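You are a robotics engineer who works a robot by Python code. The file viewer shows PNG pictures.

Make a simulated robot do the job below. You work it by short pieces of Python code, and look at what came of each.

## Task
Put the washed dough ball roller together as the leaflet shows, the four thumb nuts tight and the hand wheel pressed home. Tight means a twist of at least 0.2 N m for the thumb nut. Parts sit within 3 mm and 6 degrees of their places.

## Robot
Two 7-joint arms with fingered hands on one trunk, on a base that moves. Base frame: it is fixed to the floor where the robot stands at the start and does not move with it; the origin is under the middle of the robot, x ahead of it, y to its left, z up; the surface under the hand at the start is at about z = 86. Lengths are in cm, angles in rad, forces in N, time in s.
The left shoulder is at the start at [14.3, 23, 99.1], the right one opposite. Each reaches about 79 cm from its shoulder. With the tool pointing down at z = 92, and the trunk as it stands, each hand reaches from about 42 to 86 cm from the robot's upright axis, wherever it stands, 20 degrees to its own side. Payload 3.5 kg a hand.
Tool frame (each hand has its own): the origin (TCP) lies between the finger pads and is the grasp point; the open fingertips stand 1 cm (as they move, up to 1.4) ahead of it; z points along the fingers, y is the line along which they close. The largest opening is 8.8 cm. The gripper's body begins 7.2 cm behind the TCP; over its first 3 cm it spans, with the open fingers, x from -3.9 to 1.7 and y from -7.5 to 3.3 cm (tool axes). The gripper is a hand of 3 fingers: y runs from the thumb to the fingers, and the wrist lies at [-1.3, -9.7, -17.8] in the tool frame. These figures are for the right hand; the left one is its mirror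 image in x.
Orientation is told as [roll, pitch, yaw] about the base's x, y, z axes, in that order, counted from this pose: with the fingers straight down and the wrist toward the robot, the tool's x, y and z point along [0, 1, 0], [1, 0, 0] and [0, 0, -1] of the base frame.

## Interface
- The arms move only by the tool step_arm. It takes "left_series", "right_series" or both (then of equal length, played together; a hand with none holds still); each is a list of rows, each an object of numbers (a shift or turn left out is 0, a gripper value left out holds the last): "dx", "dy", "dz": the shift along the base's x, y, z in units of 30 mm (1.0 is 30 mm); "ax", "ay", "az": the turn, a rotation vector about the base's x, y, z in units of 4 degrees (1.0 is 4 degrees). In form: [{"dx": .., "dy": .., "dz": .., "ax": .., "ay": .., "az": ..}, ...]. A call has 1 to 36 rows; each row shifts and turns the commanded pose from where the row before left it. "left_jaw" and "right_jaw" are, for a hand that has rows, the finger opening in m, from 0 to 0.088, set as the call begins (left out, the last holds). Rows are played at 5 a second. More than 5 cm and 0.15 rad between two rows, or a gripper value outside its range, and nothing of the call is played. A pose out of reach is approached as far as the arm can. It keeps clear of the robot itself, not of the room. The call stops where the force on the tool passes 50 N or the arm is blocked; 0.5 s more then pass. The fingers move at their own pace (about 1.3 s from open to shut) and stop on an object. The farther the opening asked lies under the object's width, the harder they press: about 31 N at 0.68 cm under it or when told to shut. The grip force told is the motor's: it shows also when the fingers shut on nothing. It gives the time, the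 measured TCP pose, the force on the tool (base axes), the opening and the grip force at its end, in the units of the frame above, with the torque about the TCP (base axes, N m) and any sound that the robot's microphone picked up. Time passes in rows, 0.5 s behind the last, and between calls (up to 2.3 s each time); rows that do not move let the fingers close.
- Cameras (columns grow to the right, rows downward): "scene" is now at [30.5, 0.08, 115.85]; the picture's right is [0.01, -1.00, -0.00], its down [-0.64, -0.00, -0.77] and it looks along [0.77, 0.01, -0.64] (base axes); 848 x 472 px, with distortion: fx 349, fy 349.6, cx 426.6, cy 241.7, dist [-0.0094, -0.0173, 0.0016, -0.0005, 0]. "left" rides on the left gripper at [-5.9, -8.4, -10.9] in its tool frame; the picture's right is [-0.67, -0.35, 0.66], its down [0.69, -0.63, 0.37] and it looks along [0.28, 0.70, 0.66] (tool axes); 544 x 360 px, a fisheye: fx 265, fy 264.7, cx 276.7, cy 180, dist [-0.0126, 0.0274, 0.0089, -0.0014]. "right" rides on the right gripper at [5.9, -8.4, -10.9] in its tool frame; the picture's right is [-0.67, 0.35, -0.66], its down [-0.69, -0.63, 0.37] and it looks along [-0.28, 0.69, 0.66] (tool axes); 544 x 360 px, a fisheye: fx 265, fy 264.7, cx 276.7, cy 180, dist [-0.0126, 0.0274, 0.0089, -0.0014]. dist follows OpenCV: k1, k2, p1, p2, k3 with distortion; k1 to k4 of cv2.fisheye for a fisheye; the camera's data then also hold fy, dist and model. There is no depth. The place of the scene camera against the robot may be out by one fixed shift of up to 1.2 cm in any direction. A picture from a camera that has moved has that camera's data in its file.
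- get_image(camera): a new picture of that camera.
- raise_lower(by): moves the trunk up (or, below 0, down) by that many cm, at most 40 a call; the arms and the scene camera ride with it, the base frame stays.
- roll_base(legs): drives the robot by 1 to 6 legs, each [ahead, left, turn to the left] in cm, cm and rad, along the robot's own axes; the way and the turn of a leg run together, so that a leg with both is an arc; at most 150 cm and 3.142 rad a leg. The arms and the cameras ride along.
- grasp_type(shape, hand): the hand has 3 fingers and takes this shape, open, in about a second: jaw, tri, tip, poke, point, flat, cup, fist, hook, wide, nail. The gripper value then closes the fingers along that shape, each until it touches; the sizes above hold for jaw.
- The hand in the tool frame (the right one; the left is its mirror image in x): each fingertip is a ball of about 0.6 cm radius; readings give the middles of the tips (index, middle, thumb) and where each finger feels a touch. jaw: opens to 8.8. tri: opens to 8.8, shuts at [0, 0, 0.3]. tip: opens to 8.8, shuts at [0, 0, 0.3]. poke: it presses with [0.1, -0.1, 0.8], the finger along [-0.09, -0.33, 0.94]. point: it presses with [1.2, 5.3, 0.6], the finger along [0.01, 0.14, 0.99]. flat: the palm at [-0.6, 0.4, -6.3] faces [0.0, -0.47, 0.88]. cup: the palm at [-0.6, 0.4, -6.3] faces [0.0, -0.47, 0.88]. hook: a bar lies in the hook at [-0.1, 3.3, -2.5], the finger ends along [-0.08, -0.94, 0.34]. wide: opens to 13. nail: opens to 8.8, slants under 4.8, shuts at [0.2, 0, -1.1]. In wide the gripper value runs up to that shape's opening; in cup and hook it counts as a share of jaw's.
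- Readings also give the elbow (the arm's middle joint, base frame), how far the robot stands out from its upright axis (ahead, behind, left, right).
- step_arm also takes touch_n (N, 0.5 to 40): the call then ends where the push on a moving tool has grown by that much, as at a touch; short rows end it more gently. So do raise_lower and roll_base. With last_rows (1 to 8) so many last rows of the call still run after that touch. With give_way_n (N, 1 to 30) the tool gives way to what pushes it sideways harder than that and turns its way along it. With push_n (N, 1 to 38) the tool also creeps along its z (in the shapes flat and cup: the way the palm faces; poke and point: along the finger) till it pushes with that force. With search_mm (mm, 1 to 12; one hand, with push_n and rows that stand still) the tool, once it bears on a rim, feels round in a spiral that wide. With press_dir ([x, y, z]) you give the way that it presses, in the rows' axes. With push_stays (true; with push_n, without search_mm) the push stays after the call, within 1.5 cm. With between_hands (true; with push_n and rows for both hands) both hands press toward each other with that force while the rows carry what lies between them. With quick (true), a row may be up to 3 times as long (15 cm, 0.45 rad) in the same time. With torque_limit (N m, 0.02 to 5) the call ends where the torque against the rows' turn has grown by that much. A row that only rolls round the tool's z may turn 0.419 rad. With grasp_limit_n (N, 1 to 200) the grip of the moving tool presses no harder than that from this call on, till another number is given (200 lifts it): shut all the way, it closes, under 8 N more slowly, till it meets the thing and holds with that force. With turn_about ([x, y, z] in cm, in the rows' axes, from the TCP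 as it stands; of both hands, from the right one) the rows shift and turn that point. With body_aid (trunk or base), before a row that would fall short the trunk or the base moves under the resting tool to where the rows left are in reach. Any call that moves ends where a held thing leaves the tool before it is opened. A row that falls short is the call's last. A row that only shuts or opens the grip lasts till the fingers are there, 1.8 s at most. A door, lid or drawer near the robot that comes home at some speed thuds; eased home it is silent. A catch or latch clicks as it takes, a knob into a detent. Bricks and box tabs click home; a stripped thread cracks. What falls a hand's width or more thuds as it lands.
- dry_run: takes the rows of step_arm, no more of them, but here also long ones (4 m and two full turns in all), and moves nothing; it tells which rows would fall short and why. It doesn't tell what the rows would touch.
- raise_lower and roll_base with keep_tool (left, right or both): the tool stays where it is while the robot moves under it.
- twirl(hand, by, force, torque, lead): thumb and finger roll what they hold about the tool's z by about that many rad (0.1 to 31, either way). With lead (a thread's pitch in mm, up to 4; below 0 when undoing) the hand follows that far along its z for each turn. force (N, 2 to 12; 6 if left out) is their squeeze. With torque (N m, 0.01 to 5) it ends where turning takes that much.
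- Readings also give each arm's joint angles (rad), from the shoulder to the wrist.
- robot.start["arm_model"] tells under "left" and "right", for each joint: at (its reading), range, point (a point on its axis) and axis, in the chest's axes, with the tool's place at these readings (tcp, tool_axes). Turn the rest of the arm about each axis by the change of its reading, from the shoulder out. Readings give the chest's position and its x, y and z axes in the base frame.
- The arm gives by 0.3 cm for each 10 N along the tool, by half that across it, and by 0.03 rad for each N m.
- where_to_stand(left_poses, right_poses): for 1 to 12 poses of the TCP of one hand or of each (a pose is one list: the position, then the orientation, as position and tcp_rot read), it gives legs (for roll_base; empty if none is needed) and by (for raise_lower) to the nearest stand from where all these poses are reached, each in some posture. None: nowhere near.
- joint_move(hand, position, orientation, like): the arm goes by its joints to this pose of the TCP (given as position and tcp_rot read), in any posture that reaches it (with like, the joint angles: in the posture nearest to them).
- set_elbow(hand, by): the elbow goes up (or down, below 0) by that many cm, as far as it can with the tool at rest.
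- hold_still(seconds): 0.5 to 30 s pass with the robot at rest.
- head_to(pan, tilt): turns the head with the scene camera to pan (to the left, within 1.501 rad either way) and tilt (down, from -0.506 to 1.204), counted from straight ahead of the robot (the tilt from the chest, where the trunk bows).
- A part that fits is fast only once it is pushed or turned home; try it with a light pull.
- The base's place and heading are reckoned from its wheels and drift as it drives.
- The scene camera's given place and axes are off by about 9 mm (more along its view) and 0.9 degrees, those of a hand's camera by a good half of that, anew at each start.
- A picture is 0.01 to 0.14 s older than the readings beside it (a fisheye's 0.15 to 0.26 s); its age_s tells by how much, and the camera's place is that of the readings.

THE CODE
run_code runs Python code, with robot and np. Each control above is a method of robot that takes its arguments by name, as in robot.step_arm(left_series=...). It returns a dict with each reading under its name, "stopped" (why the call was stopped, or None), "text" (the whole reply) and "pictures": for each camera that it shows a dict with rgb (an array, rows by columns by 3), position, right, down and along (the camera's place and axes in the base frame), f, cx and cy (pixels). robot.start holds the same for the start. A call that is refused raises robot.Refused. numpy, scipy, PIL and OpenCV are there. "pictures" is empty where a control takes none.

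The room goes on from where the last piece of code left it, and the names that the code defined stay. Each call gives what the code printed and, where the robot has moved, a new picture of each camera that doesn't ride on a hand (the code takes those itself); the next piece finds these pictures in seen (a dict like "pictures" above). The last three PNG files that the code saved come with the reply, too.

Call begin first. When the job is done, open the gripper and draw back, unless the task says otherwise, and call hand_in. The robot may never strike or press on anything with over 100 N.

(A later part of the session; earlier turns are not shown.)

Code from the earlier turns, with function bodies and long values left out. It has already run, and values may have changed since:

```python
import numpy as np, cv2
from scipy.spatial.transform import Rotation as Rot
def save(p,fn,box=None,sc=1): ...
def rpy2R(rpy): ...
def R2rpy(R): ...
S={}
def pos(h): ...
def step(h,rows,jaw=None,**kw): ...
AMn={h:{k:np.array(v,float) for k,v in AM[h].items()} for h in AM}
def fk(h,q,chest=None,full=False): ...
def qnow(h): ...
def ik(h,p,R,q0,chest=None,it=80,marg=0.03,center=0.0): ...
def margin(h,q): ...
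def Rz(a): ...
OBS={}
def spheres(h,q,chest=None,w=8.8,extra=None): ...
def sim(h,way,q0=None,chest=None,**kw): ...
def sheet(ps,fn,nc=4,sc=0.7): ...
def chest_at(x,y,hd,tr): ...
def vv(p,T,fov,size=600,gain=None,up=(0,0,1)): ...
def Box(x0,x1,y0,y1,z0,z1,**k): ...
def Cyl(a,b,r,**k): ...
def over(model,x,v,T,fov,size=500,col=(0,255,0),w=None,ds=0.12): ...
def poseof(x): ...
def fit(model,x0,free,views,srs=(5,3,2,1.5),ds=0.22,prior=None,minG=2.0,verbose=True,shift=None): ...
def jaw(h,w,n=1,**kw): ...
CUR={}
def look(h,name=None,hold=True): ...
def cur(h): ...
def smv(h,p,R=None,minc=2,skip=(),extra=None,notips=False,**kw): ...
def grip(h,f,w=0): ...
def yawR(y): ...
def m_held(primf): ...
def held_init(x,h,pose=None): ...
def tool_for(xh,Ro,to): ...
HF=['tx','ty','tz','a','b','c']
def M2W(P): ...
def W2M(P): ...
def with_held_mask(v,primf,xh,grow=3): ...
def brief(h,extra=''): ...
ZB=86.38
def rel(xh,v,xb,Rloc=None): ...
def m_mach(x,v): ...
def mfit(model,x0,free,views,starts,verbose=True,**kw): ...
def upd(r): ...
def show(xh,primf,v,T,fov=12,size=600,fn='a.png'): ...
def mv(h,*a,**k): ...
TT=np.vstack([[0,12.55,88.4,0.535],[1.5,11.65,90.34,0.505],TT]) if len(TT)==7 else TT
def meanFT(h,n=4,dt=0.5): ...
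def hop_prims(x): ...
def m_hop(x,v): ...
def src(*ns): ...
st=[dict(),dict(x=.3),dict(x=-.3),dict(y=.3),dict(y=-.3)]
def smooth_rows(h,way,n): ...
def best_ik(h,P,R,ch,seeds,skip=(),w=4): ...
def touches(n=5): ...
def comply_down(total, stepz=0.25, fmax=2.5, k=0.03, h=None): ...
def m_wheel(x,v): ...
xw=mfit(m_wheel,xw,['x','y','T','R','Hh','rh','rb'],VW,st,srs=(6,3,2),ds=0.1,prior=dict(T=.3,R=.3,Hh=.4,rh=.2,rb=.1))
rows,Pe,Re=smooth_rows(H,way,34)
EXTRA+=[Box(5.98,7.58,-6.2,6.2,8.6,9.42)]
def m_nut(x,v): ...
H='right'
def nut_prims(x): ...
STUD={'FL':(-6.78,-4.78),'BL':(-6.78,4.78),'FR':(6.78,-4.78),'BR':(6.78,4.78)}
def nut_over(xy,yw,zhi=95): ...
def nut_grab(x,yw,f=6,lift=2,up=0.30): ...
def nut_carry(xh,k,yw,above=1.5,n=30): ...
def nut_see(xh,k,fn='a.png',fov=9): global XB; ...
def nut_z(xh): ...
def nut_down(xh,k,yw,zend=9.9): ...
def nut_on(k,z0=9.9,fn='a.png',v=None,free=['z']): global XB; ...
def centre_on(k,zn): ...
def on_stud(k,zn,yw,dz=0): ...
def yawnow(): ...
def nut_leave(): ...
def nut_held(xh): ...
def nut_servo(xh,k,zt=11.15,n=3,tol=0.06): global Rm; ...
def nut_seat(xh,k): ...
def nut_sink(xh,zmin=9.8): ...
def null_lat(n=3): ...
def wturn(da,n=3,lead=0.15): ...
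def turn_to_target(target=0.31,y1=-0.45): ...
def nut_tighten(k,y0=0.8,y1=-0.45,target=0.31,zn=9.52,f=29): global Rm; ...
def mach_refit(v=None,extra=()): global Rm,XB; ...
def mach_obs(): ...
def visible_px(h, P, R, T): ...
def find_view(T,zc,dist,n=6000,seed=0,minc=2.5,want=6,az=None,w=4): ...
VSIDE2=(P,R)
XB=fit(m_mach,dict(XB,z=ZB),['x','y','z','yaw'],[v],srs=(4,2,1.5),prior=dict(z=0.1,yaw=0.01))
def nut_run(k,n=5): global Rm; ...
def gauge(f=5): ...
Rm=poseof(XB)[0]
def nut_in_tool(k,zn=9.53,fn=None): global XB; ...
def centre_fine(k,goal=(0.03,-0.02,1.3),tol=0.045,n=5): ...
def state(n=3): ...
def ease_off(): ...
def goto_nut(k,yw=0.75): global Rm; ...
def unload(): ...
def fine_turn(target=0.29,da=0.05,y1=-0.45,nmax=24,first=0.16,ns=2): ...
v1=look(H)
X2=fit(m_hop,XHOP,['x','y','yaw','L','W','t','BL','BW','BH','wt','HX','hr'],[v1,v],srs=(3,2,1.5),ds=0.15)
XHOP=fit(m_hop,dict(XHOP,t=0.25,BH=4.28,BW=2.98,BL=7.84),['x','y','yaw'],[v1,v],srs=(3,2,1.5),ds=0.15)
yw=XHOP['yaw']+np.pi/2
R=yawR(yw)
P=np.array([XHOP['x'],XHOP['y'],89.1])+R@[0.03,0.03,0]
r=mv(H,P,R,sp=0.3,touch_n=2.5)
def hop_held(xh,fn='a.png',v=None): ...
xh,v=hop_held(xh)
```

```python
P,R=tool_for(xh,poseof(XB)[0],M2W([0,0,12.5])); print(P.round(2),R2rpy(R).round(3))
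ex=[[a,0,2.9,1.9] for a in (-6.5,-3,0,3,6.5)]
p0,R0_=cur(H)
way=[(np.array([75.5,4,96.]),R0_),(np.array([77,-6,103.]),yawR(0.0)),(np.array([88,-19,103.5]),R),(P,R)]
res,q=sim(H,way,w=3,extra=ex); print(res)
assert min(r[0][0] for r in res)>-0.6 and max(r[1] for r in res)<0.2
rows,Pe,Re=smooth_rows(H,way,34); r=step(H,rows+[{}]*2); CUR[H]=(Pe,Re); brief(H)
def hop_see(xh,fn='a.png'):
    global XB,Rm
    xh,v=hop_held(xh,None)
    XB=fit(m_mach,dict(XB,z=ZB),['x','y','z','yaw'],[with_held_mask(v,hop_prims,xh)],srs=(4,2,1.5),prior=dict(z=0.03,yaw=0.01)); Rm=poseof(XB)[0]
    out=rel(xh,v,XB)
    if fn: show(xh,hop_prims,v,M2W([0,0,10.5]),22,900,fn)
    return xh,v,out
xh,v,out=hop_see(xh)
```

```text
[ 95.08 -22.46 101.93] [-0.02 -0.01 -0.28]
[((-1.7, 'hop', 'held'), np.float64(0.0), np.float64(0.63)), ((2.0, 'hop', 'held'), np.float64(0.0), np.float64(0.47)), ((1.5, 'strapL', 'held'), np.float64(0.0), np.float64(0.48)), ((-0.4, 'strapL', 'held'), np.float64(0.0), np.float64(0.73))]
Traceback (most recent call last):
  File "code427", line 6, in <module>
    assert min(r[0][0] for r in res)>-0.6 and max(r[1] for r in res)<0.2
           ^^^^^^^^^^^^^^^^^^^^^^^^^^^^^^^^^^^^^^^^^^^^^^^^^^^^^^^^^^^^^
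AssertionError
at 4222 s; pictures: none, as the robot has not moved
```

```python
OBS.pop('hop',None)
res,q=sim(H,way,w=3,extra=ex); print(res)
assert min(r[0][0] for r in res)>-0.6 and max(r[1] for r in res)<0.2
rows,Pe,Re=smooth_rows(H,way,34); r=step(H,rows+[{}]*2); CUR[H]=(Pe,Re); brief(H)
def hop_see(xh,fn='a.png'):
    global XB,Rm
    xh,v=hop_held(xh,None)
    XB=fit(m_mach,dict(XB,z=ZB),['x','y','z','yaw'],[with_held_mask(v,hop_prims,xh)],srs=(4,2,1.5),prior=dict(z=0.03,yaw=0.01)); Rm=poseof(XB)[0]
    out=rel(xh,v,XB)
    if fn: show(xh,hop_prims,v,M2W([0,0,10.5]),22,900,fn)
    return xh,v,out
xh,v,out=hop_see(xh)
```

```text
[((3.1, 'table', 'held'), np.float64(0.0), np.float64(0.63)), ((6.8, 'table', 'held'), np.float64(0.0), np.float64(0.47)), ((1.5, 'strapL', 'held'), np.float64(0.0), np.float64(0.48)), ((-0.4, 'strapL', 'held'), np.float64(0.0), np.float64(0.73))]
 r p [95.15, -22.57, 101.82] r [-0.02, -0.01, -0.281] F [0.4, 0.1, 1.3] T [-0.01, 0.02, 0.0] w 2.51 g 8.9 
{'tx': -0.126, 'ty': -0.419, 'tz': 3.125, 'a': 0.066, 'b': 0.004, 'c': 0.004} med 0.30 n 374 in 0.71
{'x': 94.806, 'y': -22.578, 'z': 86.413, 'yaw': -1.856} med 0.39 n 599 in 0.66 
  in machine frame [ 0.08 -0.11 12.25] [-0.06 -0.02  0.  ]
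at 4230 s; pictures: scene, a.png
```

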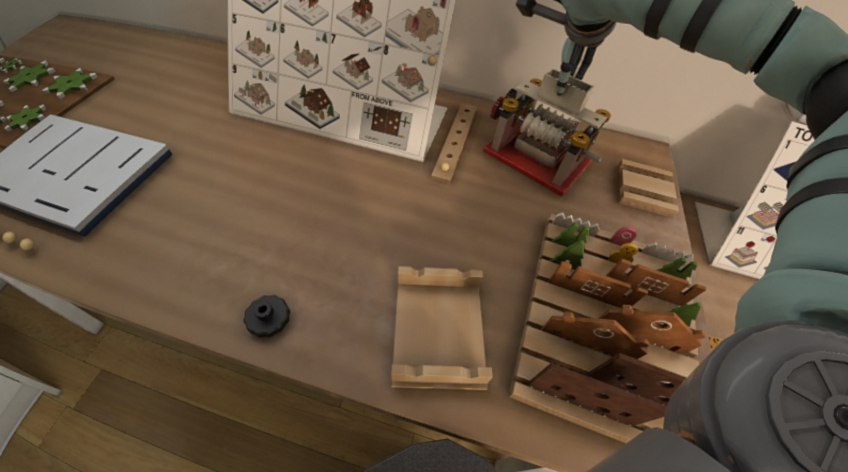

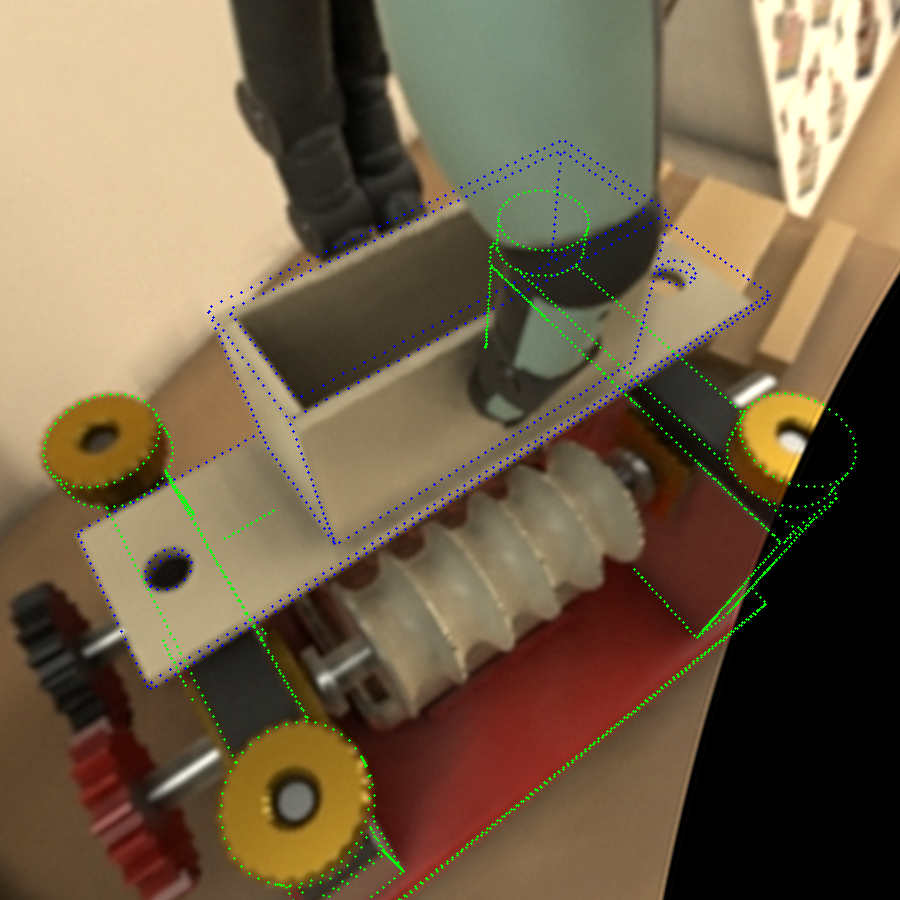

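```python
print(touches(3),S[H+'_fingertips'])
def hop_held(xh,fn='a.png',v=None):
    v=v or look(H); xh=mfit(m_held(hop_prims),xh,HF,[v],[dict(),dict(ty=-.15),dict(ty=.15),dict(tz=.25),dict(tz=.25,ty=.2),dict(tz=.2,b=.03),dict(tz=.2,b=-.03),dict(tz=.3,ty=.2,a=-.04)],srs=(5,3,2,1.5),ds=0.2,prior=dict(tz=0.3,ty=0.3,a=.1,b=.1))
    if fn: save(over(m_held(hop_prims),xh,v,v['tcp']+[0,0,-1.5],20,800),fn)
    return xh,v
xh,v,out=hop_see(xh)
```

```text
[[ 0.67  1.43  0.29]
 [-0.73  1.41  0.31]
 [ 0.04 -1.61  0.19]] [[0.68, 1.69, 0.29], [-0.69, 1.8, 0.36], [0.0, -2.02, 0.29]]
{'tx': -0.094, 'ty': -0.241, 'tz': 3.457, 'a': 0.02, 'b': 0.022, 'c': -0.003} med 0.24 n 372 in 0.77
{'x': 94.812, 'y': -22.58, 'z': 86.412, 'yaw': -1.856} med 0.40 n 596 in 0.66 
  in machine frame [ 0.05  0.07 11.92] [-0.01  0.    0.01]
at 4232 s; pictures: scene, a.png
```

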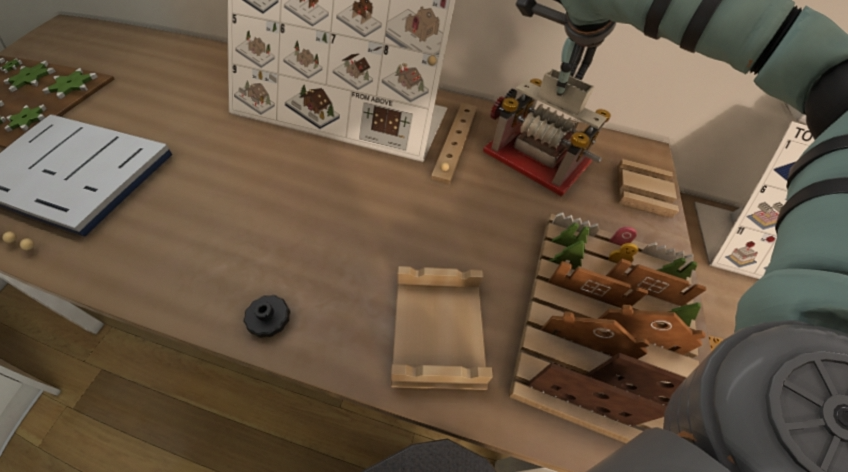

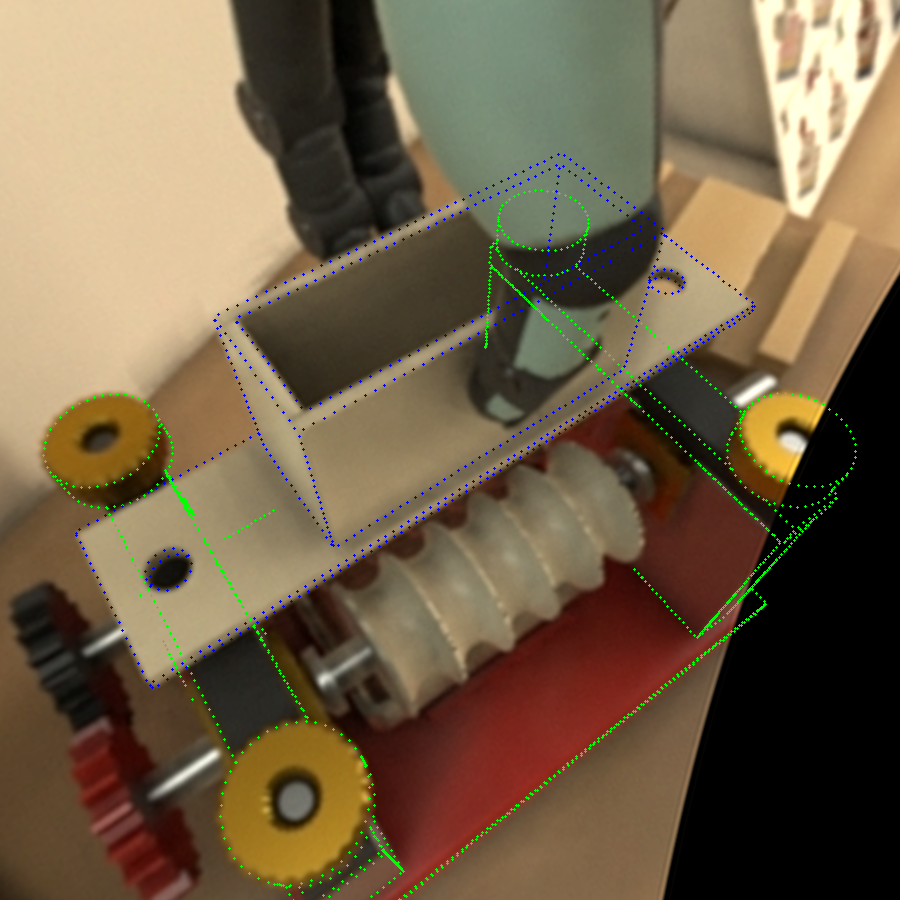

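```python
e=np.array([0,0,11.0])-out[0]; Rc_=Rot.from_rotvec(-Rm@out[1]*0.7).as_matrix()
mv(H,cur(H)[0]+Rm@e,Rc_@cur(H)[1],sp=0.25,touch_n=2.5,quiet=True); upd(robot.hold_still(seconds=0.5))
xh,v,out=hop_see(xh)
sheet([vv(v,M2W([-6.78,0,10.8]),5,450),vv(v,M2W([6.78,0,10.8]),5,450)],'b.png',2,1)
```

```text
{'tx': -0.095, 'ty': -0.229, 'tz': 3.464, 'a': 0.019, 'b': 0.022, 'c': -0.004} med 0.30 n 388 in 0.77
{'x': 94.769, 'y': -22.583, 'z': 86.407, 'yaw': -1.857} med 0.36 n 591 in 0.75 
  in machine frame [ 0.02  0.08 11.01] [-0.01  0.   -0.  ]
at 4234 s; pictures: scene, a.png, b.png
```

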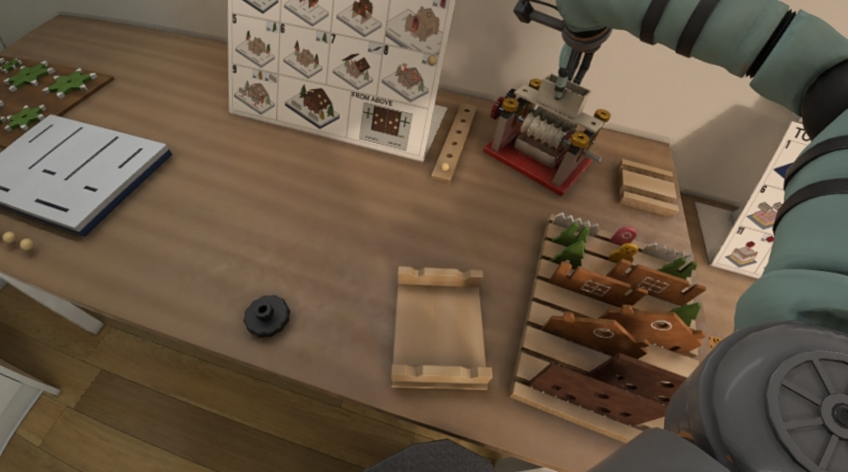

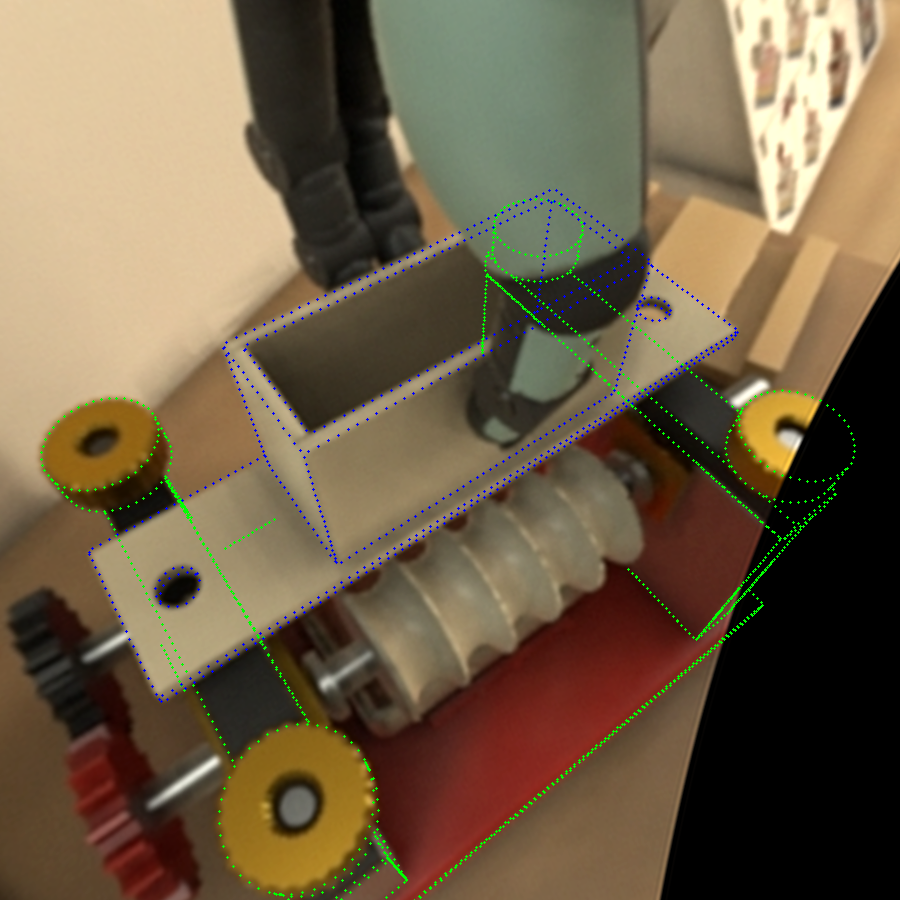

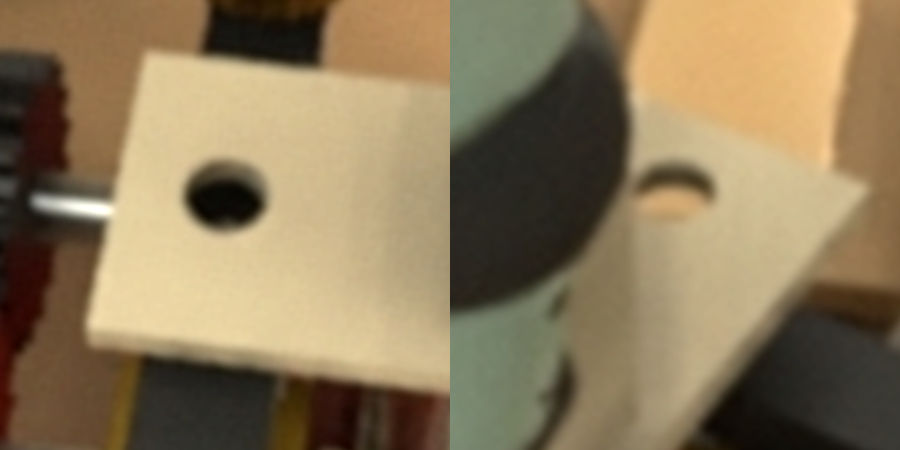

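```python
mv(H,d=Rm@[0,-0.07,0],sp=0.1,quiet=True); upd(robot.hold_still(seconds=0.5))
comply_down(1.75,stepz=0.25,fmax=1.5)
xh,v,out=hop_see(xh)
sheet([vv(v,M2W([-6.78,0,10]),5,450),vv(v,M2W([6.78,0,10]),5,450)],'b.png',2,1)
```

```text
[-0.1   0.32 14.21] [ 0.3  0.  -0.2] 
[-0.18  0.27 14.01] [ 0.1 -0.1 -0.7] 
[-0.21  0.35 13.71] [ 0.1 -0.1 -0.6] 
[-0.2   0.35 13.56] [-0.3  0.  -0.7] 
[-0.08  0.3  13.36] [ 0.2  0.3 -0.3] 
[-0.15  0.15 13.1 ] [-0.4 -0.2 -0.4] 
[-0.17  0.11 13.07] [-0.2 -0.1  0.8] STOP
{'tx': -0.083, 'ty': -0.181, 'tz': 3.469, 'a': 0.015, 'b': 0.028, 'c': -0.013} med 0.32 n 373 in 0.78
{'x': 94.724, 'y': -22.519, 'z': 86.411, 'yaw': -1.855} med 0.37 n 588 in 0.70 
  in machine frame [-0.01  0.02  9.61] [-0.01  0.01  0.01]
at 4246 s; pictures: scene, a.png, b.png
```

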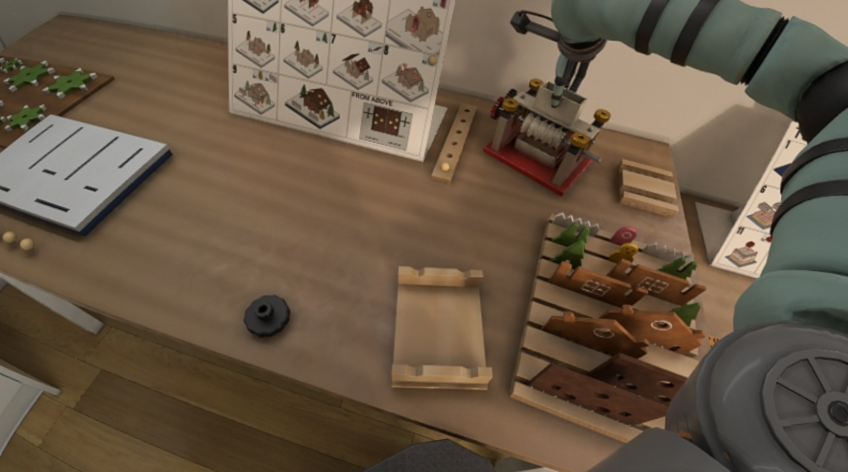

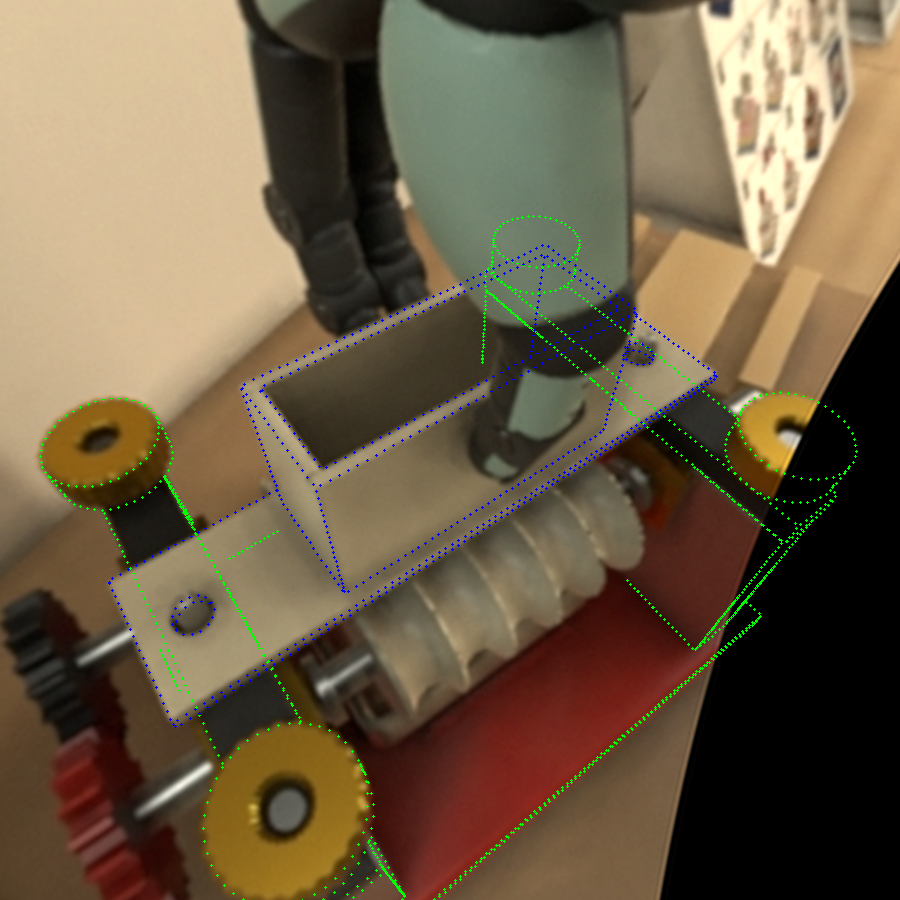

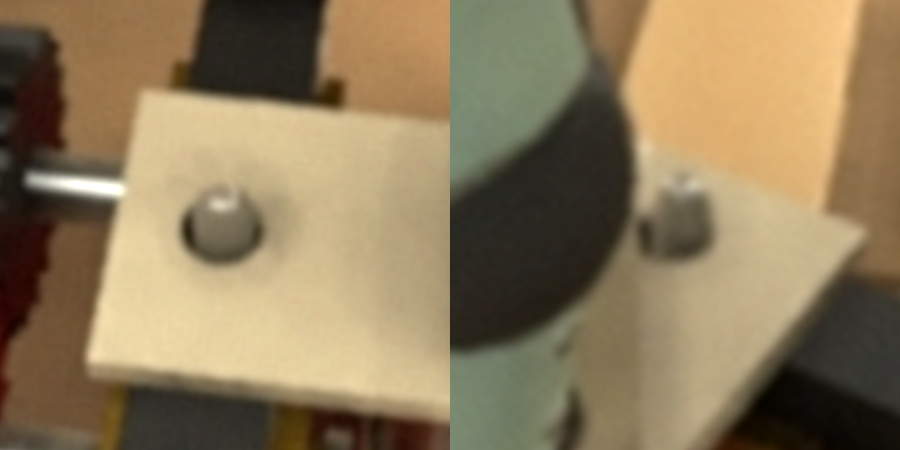

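```python
for i in range(3):
    step(H,[dict(dz=-0.07/6)]*2+[{}]); CUR.pop(H,None); F,T=meanFT(H,2); print(W2M(pos(H)).round(2),(F@Rm).round(1))
    if F[2]>2.2: break
jaw(H,4.6,n=4); CUR.pop(H,None); p=cur(H)[0]; mv(H,[p[0],p[1],105],sp=0.7,touch_n=3,quiet=True)
v=look(H)
def hop_on(v,fn='a.png'):
    global XB
    p=M2W([0,0,9.52]); x=dict(XHOP,x=p[0],y=p[1],z=p[2],yaw=XB['yaw'],rx=0.,ry=0.)
    XB=fit(m_mach,dict(XB,z=ZB),['x','y','z','yaw'],[with_held_mask(v,hop_prims,held_init(x,H))],srs=(4,2,1.5),prior=dict(z=0.05,yaw=0.01))
    p=M2W([0,0,9.52]); x.update(x=p[0],y=p[1],z=p[2]); x=fit(m_hop,x,['x','y','z','yaw','rx','ry'],[v],srs=(3,2,1.5)); print('hopper in machine',W2M([x['x'],x['y'],x['z']]).round(2),round(x['yaw']-XB['yaw'],3))
    w=over(m_mach,XB,v,M2W([0,0,9]),24,900); save(over(m_hop,x,v,None,24,w=w,col=(0,0,255)),fn); return x
xhop_on=hop_on(v)
```

```text
[-0.09  0.18 13.03] [-0.4 -0.1  2.8]
{'x': 94.84, 'y': -22.609, 'z': 86.437, 'yaw': -1.856} med 0.27 n 739 in 0.80 
{'x': 94.874, 'y': -22.612, 'z': 96.092, 'yaw': -1.847, 'rx': -0.002, 'ry': 0.01} med 0.32 n 453 in 0.72 
hopper in machine [-0.01  0.03  9.65] 0.009
at 4253 s; pictures: scene, a.png
```

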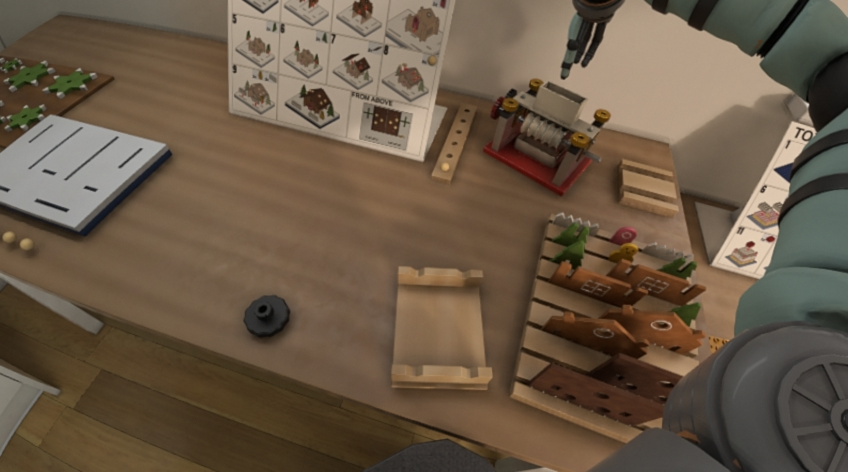

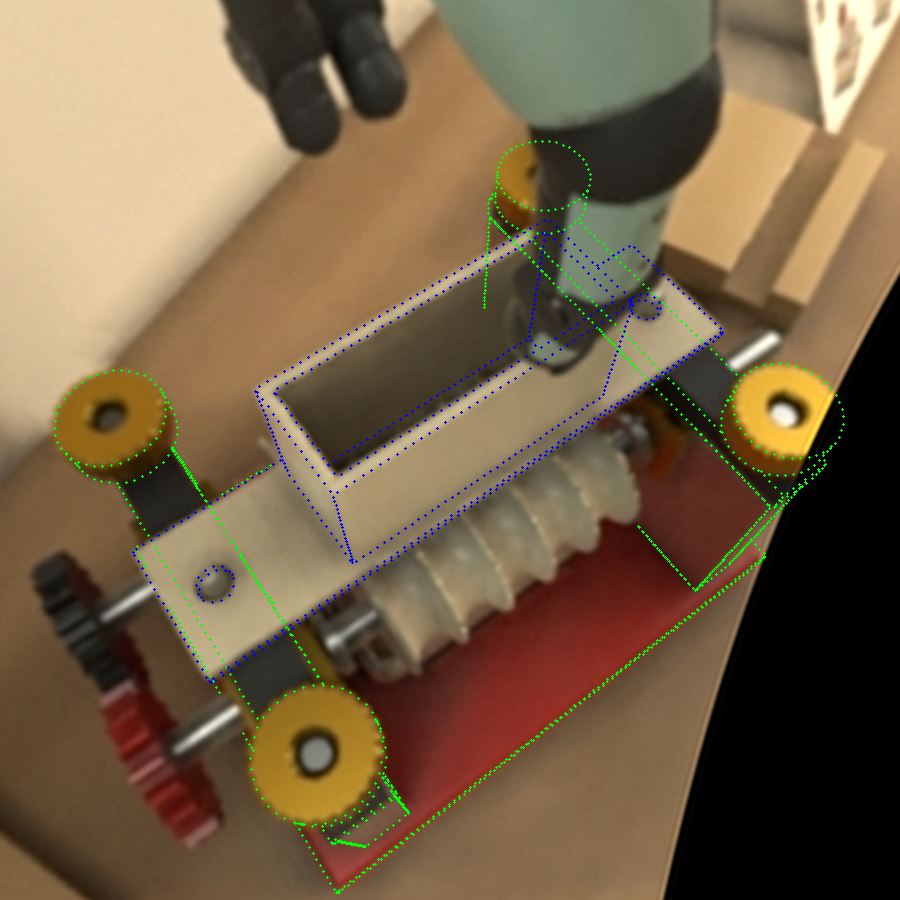

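```python
_mo=mach_obs
def mach_obs():
    _mo(); R,t=poseof(XB); OBS['hopper']=(M2W([0,0,11.7]),np.array([3.95,1.5,2.2]),R)
mach_obs()
EXTRA.append(Box(-8.03,8.03,-1.89,1.89,9.55,9.85)); EXTRA.append(Box(-3.92,3.92,-1.49,1.49,9.85,13.9))
smv(H,[84,-20,105],yawR(0.3),sp=2,quiet=True); P,R=VSIDE2
smv(H,P+[0,0,2],R,sp=1.5,quiet=True,minc=2); smv(H,P,R,sp=1,quiet=True,minc=2)
v=look(H); vside=v
save(vv(v,M2W([0,0,7]),26,1000),'a.png'); sheet([vv(v,M2W([-6.78,-0.5,9.7]),6,500),vv(v,M2W([6.78,-0.5,9.7]),6,500)],'b.png',2,1)
```

```text
at 4260 s; pictures: scene, a.png, b.png
```

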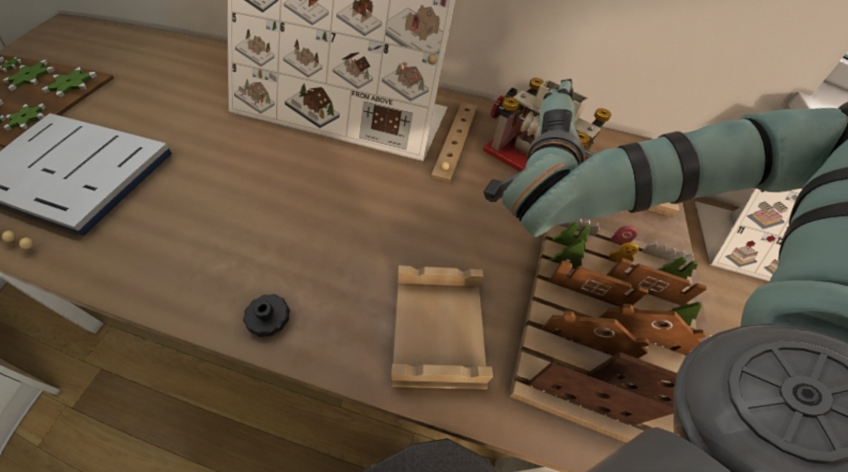

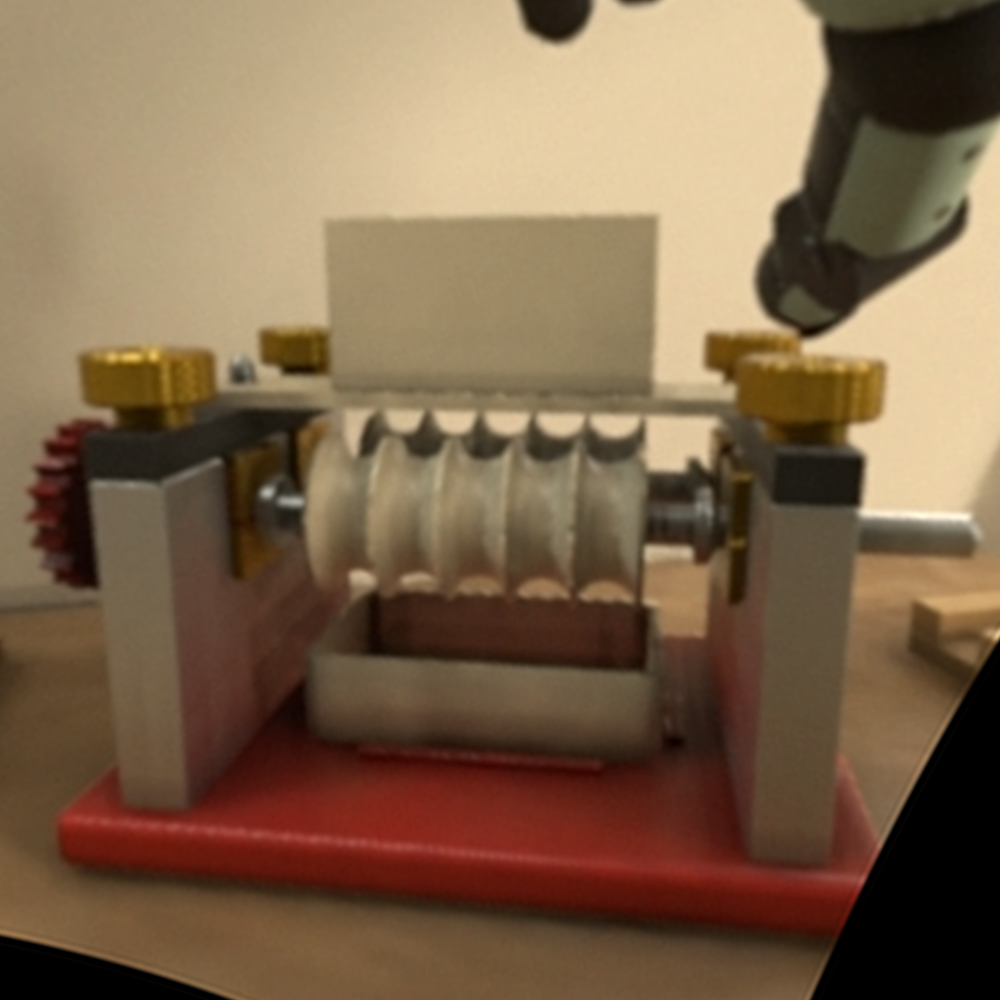

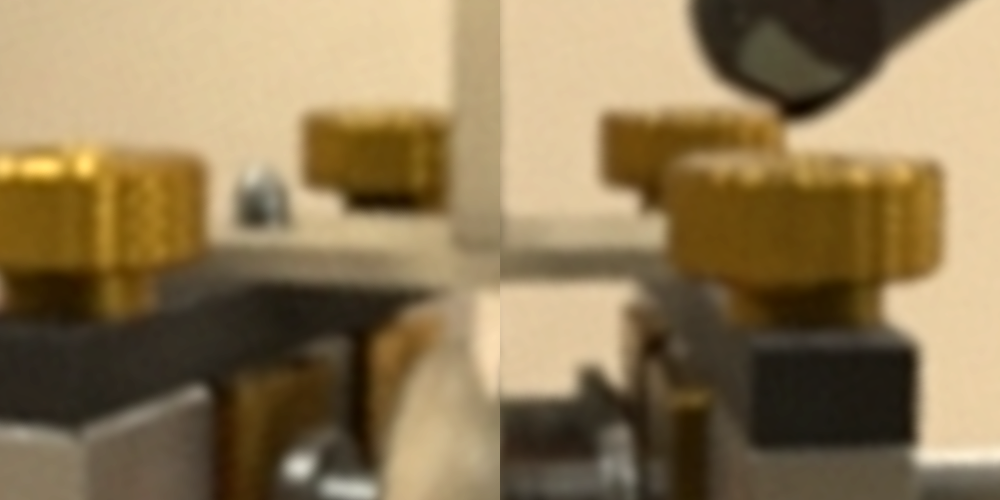

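```python
smv(H,[80,-18,105],yawR(0.6),sp=2,quiet=True,minc=1.5); print(qnow('right'),S['right_elbow'])
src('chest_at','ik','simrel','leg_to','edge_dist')
print(qnow('left'),S['robot x, y, heading'],S['trunk travel left (down, up)'])
hd=S['robot x, y, heading'][2]
for yw in (-0.6,-0.3,0,0.3,0.6,0.9,1.2):
    R=yawR(yw); res,q=sim('left',[(np.array([40,15,102.]),R),(np.array([44.4,3.4,98.]),R),(np.array([44.4,3.4,88.]),R)],w=3.6,skip=('table',))
    print(yw,[(r[0],float(r[1]),float(r[2])) for r in res],np.round(q,2))
```

```text
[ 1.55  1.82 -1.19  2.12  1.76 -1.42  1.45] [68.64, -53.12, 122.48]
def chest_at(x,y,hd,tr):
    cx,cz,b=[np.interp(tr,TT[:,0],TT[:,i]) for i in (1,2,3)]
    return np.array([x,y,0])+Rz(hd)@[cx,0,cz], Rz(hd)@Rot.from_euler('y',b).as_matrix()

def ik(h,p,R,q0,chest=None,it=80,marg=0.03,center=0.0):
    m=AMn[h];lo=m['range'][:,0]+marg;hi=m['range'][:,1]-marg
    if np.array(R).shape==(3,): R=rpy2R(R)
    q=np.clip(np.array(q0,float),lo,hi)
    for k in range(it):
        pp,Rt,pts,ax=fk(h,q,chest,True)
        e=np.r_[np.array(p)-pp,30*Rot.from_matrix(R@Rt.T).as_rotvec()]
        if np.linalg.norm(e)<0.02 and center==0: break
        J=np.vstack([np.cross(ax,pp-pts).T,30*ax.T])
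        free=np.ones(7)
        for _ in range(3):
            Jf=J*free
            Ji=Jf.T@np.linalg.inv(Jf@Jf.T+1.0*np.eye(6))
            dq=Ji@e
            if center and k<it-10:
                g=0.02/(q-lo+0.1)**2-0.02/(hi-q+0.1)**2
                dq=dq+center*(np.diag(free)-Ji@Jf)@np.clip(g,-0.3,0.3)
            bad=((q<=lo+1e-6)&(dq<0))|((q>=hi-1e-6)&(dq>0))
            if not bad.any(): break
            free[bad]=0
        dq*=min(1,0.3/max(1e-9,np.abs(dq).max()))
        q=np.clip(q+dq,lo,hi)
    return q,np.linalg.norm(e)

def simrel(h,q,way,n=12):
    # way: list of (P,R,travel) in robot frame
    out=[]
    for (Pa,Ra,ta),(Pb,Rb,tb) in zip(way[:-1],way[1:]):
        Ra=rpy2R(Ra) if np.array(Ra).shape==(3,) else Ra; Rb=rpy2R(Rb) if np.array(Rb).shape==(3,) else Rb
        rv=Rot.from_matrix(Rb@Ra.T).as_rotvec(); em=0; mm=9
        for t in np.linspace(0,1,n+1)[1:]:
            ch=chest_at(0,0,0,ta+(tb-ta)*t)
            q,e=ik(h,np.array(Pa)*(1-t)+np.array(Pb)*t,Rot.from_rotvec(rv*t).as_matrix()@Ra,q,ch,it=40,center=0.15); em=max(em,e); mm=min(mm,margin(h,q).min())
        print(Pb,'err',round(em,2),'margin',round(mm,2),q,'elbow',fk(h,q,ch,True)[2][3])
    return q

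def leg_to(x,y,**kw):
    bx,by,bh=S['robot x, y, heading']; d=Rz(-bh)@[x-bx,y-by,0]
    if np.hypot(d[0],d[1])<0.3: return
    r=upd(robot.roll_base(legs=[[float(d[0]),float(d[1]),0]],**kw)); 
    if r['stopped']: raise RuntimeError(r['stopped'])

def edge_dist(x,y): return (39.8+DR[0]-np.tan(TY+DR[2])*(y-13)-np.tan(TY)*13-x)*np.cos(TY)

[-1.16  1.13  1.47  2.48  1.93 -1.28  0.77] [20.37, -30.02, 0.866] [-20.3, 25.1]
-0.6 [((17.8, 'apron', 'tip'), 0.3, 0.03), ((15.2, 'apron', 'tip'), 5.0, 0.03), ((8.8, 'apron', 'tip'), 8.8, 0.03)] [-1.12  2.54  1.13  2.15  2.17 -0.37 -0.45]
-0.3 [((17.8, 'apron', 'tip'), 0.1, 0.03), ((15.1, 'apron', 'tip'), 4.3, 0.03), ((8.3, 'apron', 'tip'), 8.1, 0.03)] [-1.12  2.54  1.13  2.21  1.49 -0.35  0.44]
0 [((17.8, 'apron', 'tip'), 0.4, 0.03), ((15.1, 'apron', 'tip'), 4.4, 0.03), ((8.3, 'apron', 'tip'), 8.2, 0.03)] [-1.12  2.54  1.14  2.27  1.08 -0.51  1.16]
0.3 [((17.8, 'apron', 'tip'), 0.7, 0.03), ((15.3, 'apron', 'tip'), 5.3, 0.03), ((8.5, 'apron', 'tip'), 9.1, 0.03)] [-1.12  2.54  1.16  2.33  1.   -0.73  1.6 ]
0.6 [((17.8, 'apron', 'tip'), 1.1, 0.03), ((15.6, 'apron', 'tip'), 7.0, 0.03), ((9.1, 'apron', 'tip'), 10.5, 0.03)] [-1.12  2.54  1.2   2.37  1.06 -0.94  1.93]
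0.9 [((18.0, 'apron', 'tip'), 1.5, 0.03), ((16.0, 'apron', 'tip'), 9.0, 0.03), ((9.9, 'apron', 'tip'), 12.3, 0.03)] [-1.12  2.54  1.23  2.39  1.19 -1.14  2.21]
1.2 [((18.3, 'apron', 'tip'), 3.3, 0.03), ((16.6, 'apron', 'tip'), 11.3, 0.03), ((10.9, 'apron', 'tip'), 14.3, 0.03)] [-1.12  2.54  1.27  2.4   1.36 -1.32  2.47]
at 4263 s; pictures: scene
```

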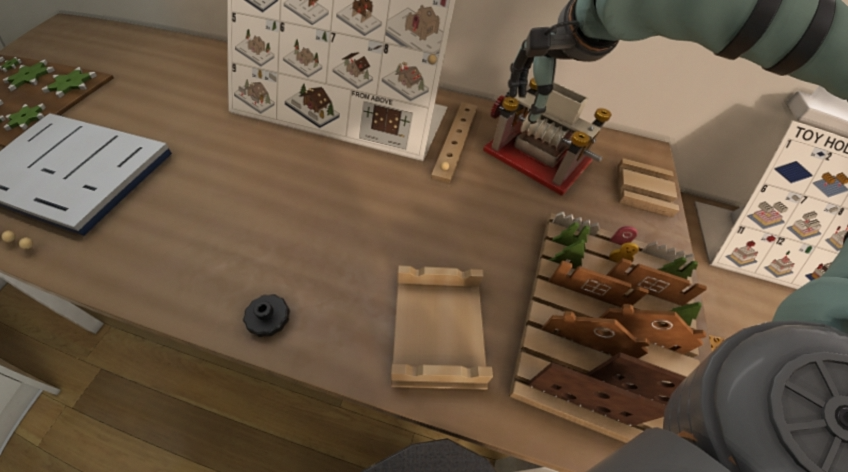

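```python
print(chest_at(20.37,-30.02,0.866,-20.3)[0],S['chest position']); print(AMn['left']['range'].round(2).tolist()); print(AMn['right']['range'].round(2).tolist())
qL0=qnow('left'); qR0=qnow('right')
def Rhoriz(az,el=0):   # tool z along azimuth az (dipping by el), tool y up
    z=np.array([np.cos(az)*np.cos(el),np.sin(az)*np.cos(el),-np.sin(el)]); y=np.array([np.cos(az)*np.sin(el),np.sin(az)*np.sin(el),np.cos(el)]); return np.c_[np.cross(y,z),y,z]
for stand in [(12,-39.8,0.866),(8,-44.5,0.866),(10,-38,0.87),(4.5,-20,0.87),(5,-28,0.866),(0,-30,0.866),(0,-20,0.5),(0,-10,0.3)]:
    ch=chest_at(*stand,-20.3); o=[]
    for yw in (stand[2]-0.9,stand[2]-0.6,stand[2]-0.3,stand[2]):
        q,e,m,c=best_ik('left',np.array([44.4,3.4,88.]),yawR(yw),ch,[qL0,[-1.5,1.5,1.5,2,1.6,-1,1.2]],skip=('table','apron'))
        o.append((round(yw,2),e,m))
    print(stand,o)
```

```text
[ 28.5  -20.46  88.4 ] [21.64, -28.45, 112.5]
[[-1.15, 2.97], [-0.4, 2.57], [-2.57, 2.57], [0.03, 2.51], [-2.86, 2.86], [-2.86, 2.86], [-3.0, 3.0]]
[[-1.15, 2.97], [-0.4, 2.57], [-2.57, 2.57], [0.03, 2.51], [-2.86, 2.86], [-2.86, 2.86], [-3.0, 3.0]]
(12, -39.8, 0.866) [(-0.03, 3.5, 0.03), (0.27, 4.1, 0.03), (0.57, 6.6, 0.03), (0.87, 9.4, 0.03)]
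(8, -44.5, 0.866) [(-0.03, 7.6, 0.03), (0.27, 8.1, 0.03), (0.57, 9.7, 0.03), (0.87, 11.7, 0.03)]
(10, -38, 0.87) [(-0.03, 7.3, 0.03), (0.27, 7.4, 0.03), (0.57, 10.2, 0.03), (0.87, 12.8, 0.03)]
(4.5, -20, 0.87) [(-0.03, 22.9, 0.03), (0.27, 24.7, 0.03), (0.57, 26.6, 0.03), (0.87, 21.2, 0.03)]
(5, -28, 0.866) [(-0.03, 18.3, 0.03), (0.27, 17.5, 0.03), (0.57, 20.1, 0.03), (0.87, 20.6, 0.03)]
(0, -30, 0.866) [(-0.03, 22.0, 0.03), (0.27, 22.8, 0.03), (0.57, 24.7, 0.03), (0.87, 27.2, 0.03)]
(0, -20, 0.5) [(-0.4, 6.5, 0.03), (-0.1, 8.0, 0.03), (0.2, 10.4, 0.03), (0.5, 11.0, 0.03)]
(0, -10, 0.3) [(-0.6, 3.8, 0.03), (-0.3, 6.3, 0.03), (0.0, 8.3, 0.03), (0.3, 11.9, 0.03)]
at 4263 s; pictures: none, as the robot has not moved
```

```python
print(TT.round(1).tolist())
def chest_now_at(x,y,hd):
    bx,by,bh=S['robot x, y, heading']; Rr=Rz(hd-bh); c=np.array(S['chest position'])-[bx,by,0]
    return np.array([x,y,0])+Rr@c, Rr@np.array(S['chest axes']).T
print(fk('left',qL0,chest_now_at(*S['robot x, y, heading']))[0],pos('left'))
for stand in [(14,-37.5,0.866),(12,-39.8,0.866),(8,-44.5,0.866),(10,-38,0.87),(4.5,-20,0.87),(5,-28,0.866),(0,-30,0.866),(0,-20,0.5),(0,-10,0.3),(10,-30,0.5),(15,-30,0.4)]:
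    ch=chest_now_at(*stand); o=[]
    for yw in (stand[2]-0.9,stand[2]-0.6,stand[2]-0.3,stand[2]):
        q,e,m,c=best_ik('left',np.array([44.4,3.4,88.]),yawR(yw),ch,[qL0,[-0.5,1.5,1.0,2,1.6,-1,1.2]],skip=('table','apron'))
        o.append((round(yw,2),e,m))
    print(stand,o)
```

```text
[[0.0, 12.6, 88.4, 0.5], [1.5, 11.6, 90.3, 0.5], [7.5, 8.3, 97.9, 0.4], [13.5, 5.1, 105.0, 0.3], [19.5, 2.2, 111.7, 0.2], [25.5, 0.4, 117.8, 0.1], [33.5, -1.9, 126.2, 0.0], [39.4, -2.6, 131.9, 0.0], [43.5, -2.9, 136.1, 0.0]]
[  3.37  17.86 102.15] [  3.72  18.16 101.89]
(14, -37.5, 0.866) [(-0.03, 11.9, 0.03), (0.27, 12.1, 0.03), (0.57, 13.1, 0.03), (0.87, 14.5, 0.03)]
(12, -39.8, 0.866) [(-0.03, 13.4, 0.03), (0.27, 13.5, 0.03), (0.57, 14.3, 0.03), (0.87, 15.7, 0.03)]
(8, -44.5, 0.866) [(-0.03, 16.8, 0.03), (0.27, 16.7, 0.03), (0.57, 17.3, 0.03), (0.87, 18.5, 0.03)]
(10, -38, 0.87) [(-0.03, 15.4, 0.03), (0.27, 15.6, 0.03), (0.57, 16.4, 0.03), (0.87, 17.8, 0.03)]
(4.5, -20, 0.87) [(-0.03, 24.1, 0.03), (0.27, 24.9, 0.03), (0.57, 26.1, 0.03), (0.87, 27.8, 0.03)]
(5, -28, 0.866) [(-0.03, 21.2, 0.03), (0.27, 21.7, 0.03), (0.57, 22.8, 0.03), (0.87, 24.3, 0.03)]
(0, -30, 0.866) [(-0.03, 25.0, 0.03), (0.27, 25.4, 0.03), (0.57, 26.3, 0.03), (0.87, 27.8, 0.03)]
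(0, -20, 0.5) [(-0.4, 14.5, 0.03), (-0.1, 14.9, 0.03), (0.2, 15.9, 0.03), (0.5, 17.4, 0.03)]
(0, -10, 0.3) [(-0.6, 12.7, 0.03), (-0.3, 13.2, 0.03), (0.0, 14.4, 0.03), (0.3, 16.0, 0.03)]
(10, -30, 0.5) [(-0.4, 3.4, 0.03), (-0.1, 3.6, 0.03), (0.2, 4.6, 0.03), (0.5, 6.2, 0.03)]
(15, -30, 0.4) [(-0.5, 0.0, 0.09), (-0.2, 0.0, 0.08), (0.1, 0.0, 0.03), (0.4, 0.2, 0.03)]
at 4263 s; pictures: none, as the robot has not moved
```

```python
ch0=chest_now_at(0,0,0)
def ho_poses(Pw,phi,th,dev=0,roll=0):
    RL=Rz(phi)@rpy2R([roll,th,0]); ax=-RL[:,2]           # wheel axis, disc -> hub
    PL=Pw+ax*2.1
    zR=Rot.from_rotvec(ax*dev).as_matrix()@RL[:,0]; RR_=np.c_[np.cross(ax,zR),ax,zR]
    PR=Pw+ax*0.52-zR*1.95
    return PL,RL,PR,RR_
sL=[qL0,np.array([0.5,1.8,0,2,1.6,-1,0.5]),np.array([-0.5,2,1.0,2,2.2,-0.5,0])]
sR=[qR0,np.array([0.5,1.8,0,2,1.6,-1,0.5]),np.array([0,2,0.5,2,0,0,0]),np.array([0.5,2,-0.5,2,-1,1,1])]
rng=np.random.default_rng(0); out=[]
import time; t0=time.time()
while time.time()-t0<100:
    Pw=np.array([rng.uniform(45,70),rng.uniform(-10,10),rng.uniform(95,115)]); phi=rng.uniform(-1.6,-0.2); th=rng.uniform(-0.9,0); dev=rng.uniform(-0.35,0.35)
    PL,RL,PR,RR_=ho_poses(Pw,phi,th,dev)
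    qL,e=ik('left',PL,RL,sL[0],ch0,it=50,center=0.2)
    if e>0.15 or margin('left',qL).min()<0.1: continue
    qR,e=ik('right',PR,RR_,sR[0],ch0,it=50,center=0.2)
    if e>0.15 or margin('right',qR).min()<0.1: continue
    low=min((C[:,2]-Rr).min() for C,Rr,N in (spheres('right',qR,ch0,3),spheres('left',qL,ch0,3)))
    out.append((round(min(margin('left',qL).min(),margin('right',qR).min()),2),Pw.round(1).tolist(),round(phi,2),round(th,2),round(dev,2),round(low,1),qL.round(2).tolist(),qR.round(2).tolist()))
out.sort(reverse=True); print(len(out))
for o in out[:14]: print(o)
```

```text
27
(np.float64(0.5), [51.7, 3.8, 98.5], -1.42, -0.89, -0.33, np.float64(83.2), [0.78, 0.68, -0.36, 1.67, 2.36, -1.04, -0.76], [1.1, 0.5, -1.49, 1.81, -0.9, -1.55, 1.37])
(np.float64(0.45), [47.8, 4.1, 96.1], -1.53, -0.84, -0.17, np.float64(82.2), [0.73, 0.71, -0.38, 1.73, 2.41, -1.15, -0.76], [0.94, 0.45, -1.43, 1.91, -0.92, -1.52, 1.25])
(np.float64(0.4), [46.2, 3.1, 95.2], -1.53, -0.88, 0.05, np.float64(81.2), [0.67, 0.69, -0.39, 1.78, 2.4, -1.09, -0.81], [0.59, 0.49, -1.1, 2.11, -1.02, -0.92, 0.89])
(np.float64(0.37), [46.7, 8.4, 104.9], -1.47, -0.85, -0.02, np.float64(89.0), [0.77, 0.91, -0.27, 1.88, 2.48, -1.08, -0.58], [1.05, 0.43, -1.24, 2.15, -0.58, -1.33, 0.93])
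(np.float64(0.33), [53.4, 9.7, 97.8], -1.54, -0.72, 0.17, np.float64(86.9), [0.9, 0.76, -0.35, 1.46, 2.53, -1.42, -0.69], [1.17, 0.46, -1.39, 1.84, -0.65, -1.3, 1.47])
(np.float64(0.23), [49.2, 8.7, 110.5], -0.69, -0.74, -0.04, np.float64(87.9), [-0.79, 2.34, 1.09, 2.26, 0.14, -0.5, 2.19], [0.89, 0.55, -0.69, 1.94, -0.21, 0.2, 0.29])
(np.float64(0.21), [45.1, 9.1, 113.6], -1.38, -0.82, 0.04, np.float64(90.4), [0.92, 1.15, -0.29, 2.01, 2.48, -0.89, -0.39], [1.09, 0.4, -0.98, 2.31, -0.22, -1.22, 0.64])
(np.float64(0.2), [47.2, 8.9, 112.7], -0.63, -0.47, 0.13, np.float64(89.7), [-0.67, 2.36, 1.22, 2.17, 1.38, -0.59, 1.24], [0.94, 0.59, -0.69, 1.97, 0.02, 0.2, 0.48])
(np.float64(0.18), [47.6, 5.2, 113.1], -1.03, -0.61, -0.26, np.float64(82.9), [-0.91, 2.39, 1.34, 2.01, 2.36, -0.18, -0.23], [0.74, 0.38, -0.76, 2.2, -0.9, -0.57, 0.88])
(np.float64(0.17), [46.8, 6.4, 114.6], -0.65, -0.56, 0.17, np.float64(93.7), [-0.67, 2.39, 1.27, 2.2, 1.18, -0.6, 1.46], [1.01, 0.76, -0.7, 2.02, 0.03, 0.24, 0.54])
(np.float64(0.17), [46.6, 5.9, 110.1], -1.1, -0.73, -0.04, np.float64(82.0), [-0.76, 2.39, 0.97, 2.09, 1.21, 0.32, 0.59], [0.67, 0.4, -0.69, 2.25, -0.34, -0.42, 0.28])
(np.float64(0.17), [45.8, 8.1, 108.0], -0.77, -0.72, 0.29, np.float64(95.1), [-0.81, 2.3, 1.05, 2.35, -0.01, -0.48, 2.26], [1.06, 0.81, -0.9, 2.03, 0.26, 0.21, 0.17])
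(np.float64(0.17), [45.5, 9.8, 100.9], -0.95, -0.41, -0.15, np.float64(76.4), [-0.83, 2.39, 0.98, 2.16, 1.2, -0.07, 0.78], [0.15, -0.17, -0.55, 1.94, -1.02, 0.35, 0.29])
(np.float64(0.16), [56.0, 9.9, 112.2], -0.73, -0.73, 0.13, np.float64(89.1), [-1.0, 2.41, 1.29, 1.92, 0.26, -0.18, 1.84], [1.0, 0.37, -0.47, 1.62, -1.08, 0.56, 1.05])
at 4263 s; pictures: none, as the robot has not moved
```

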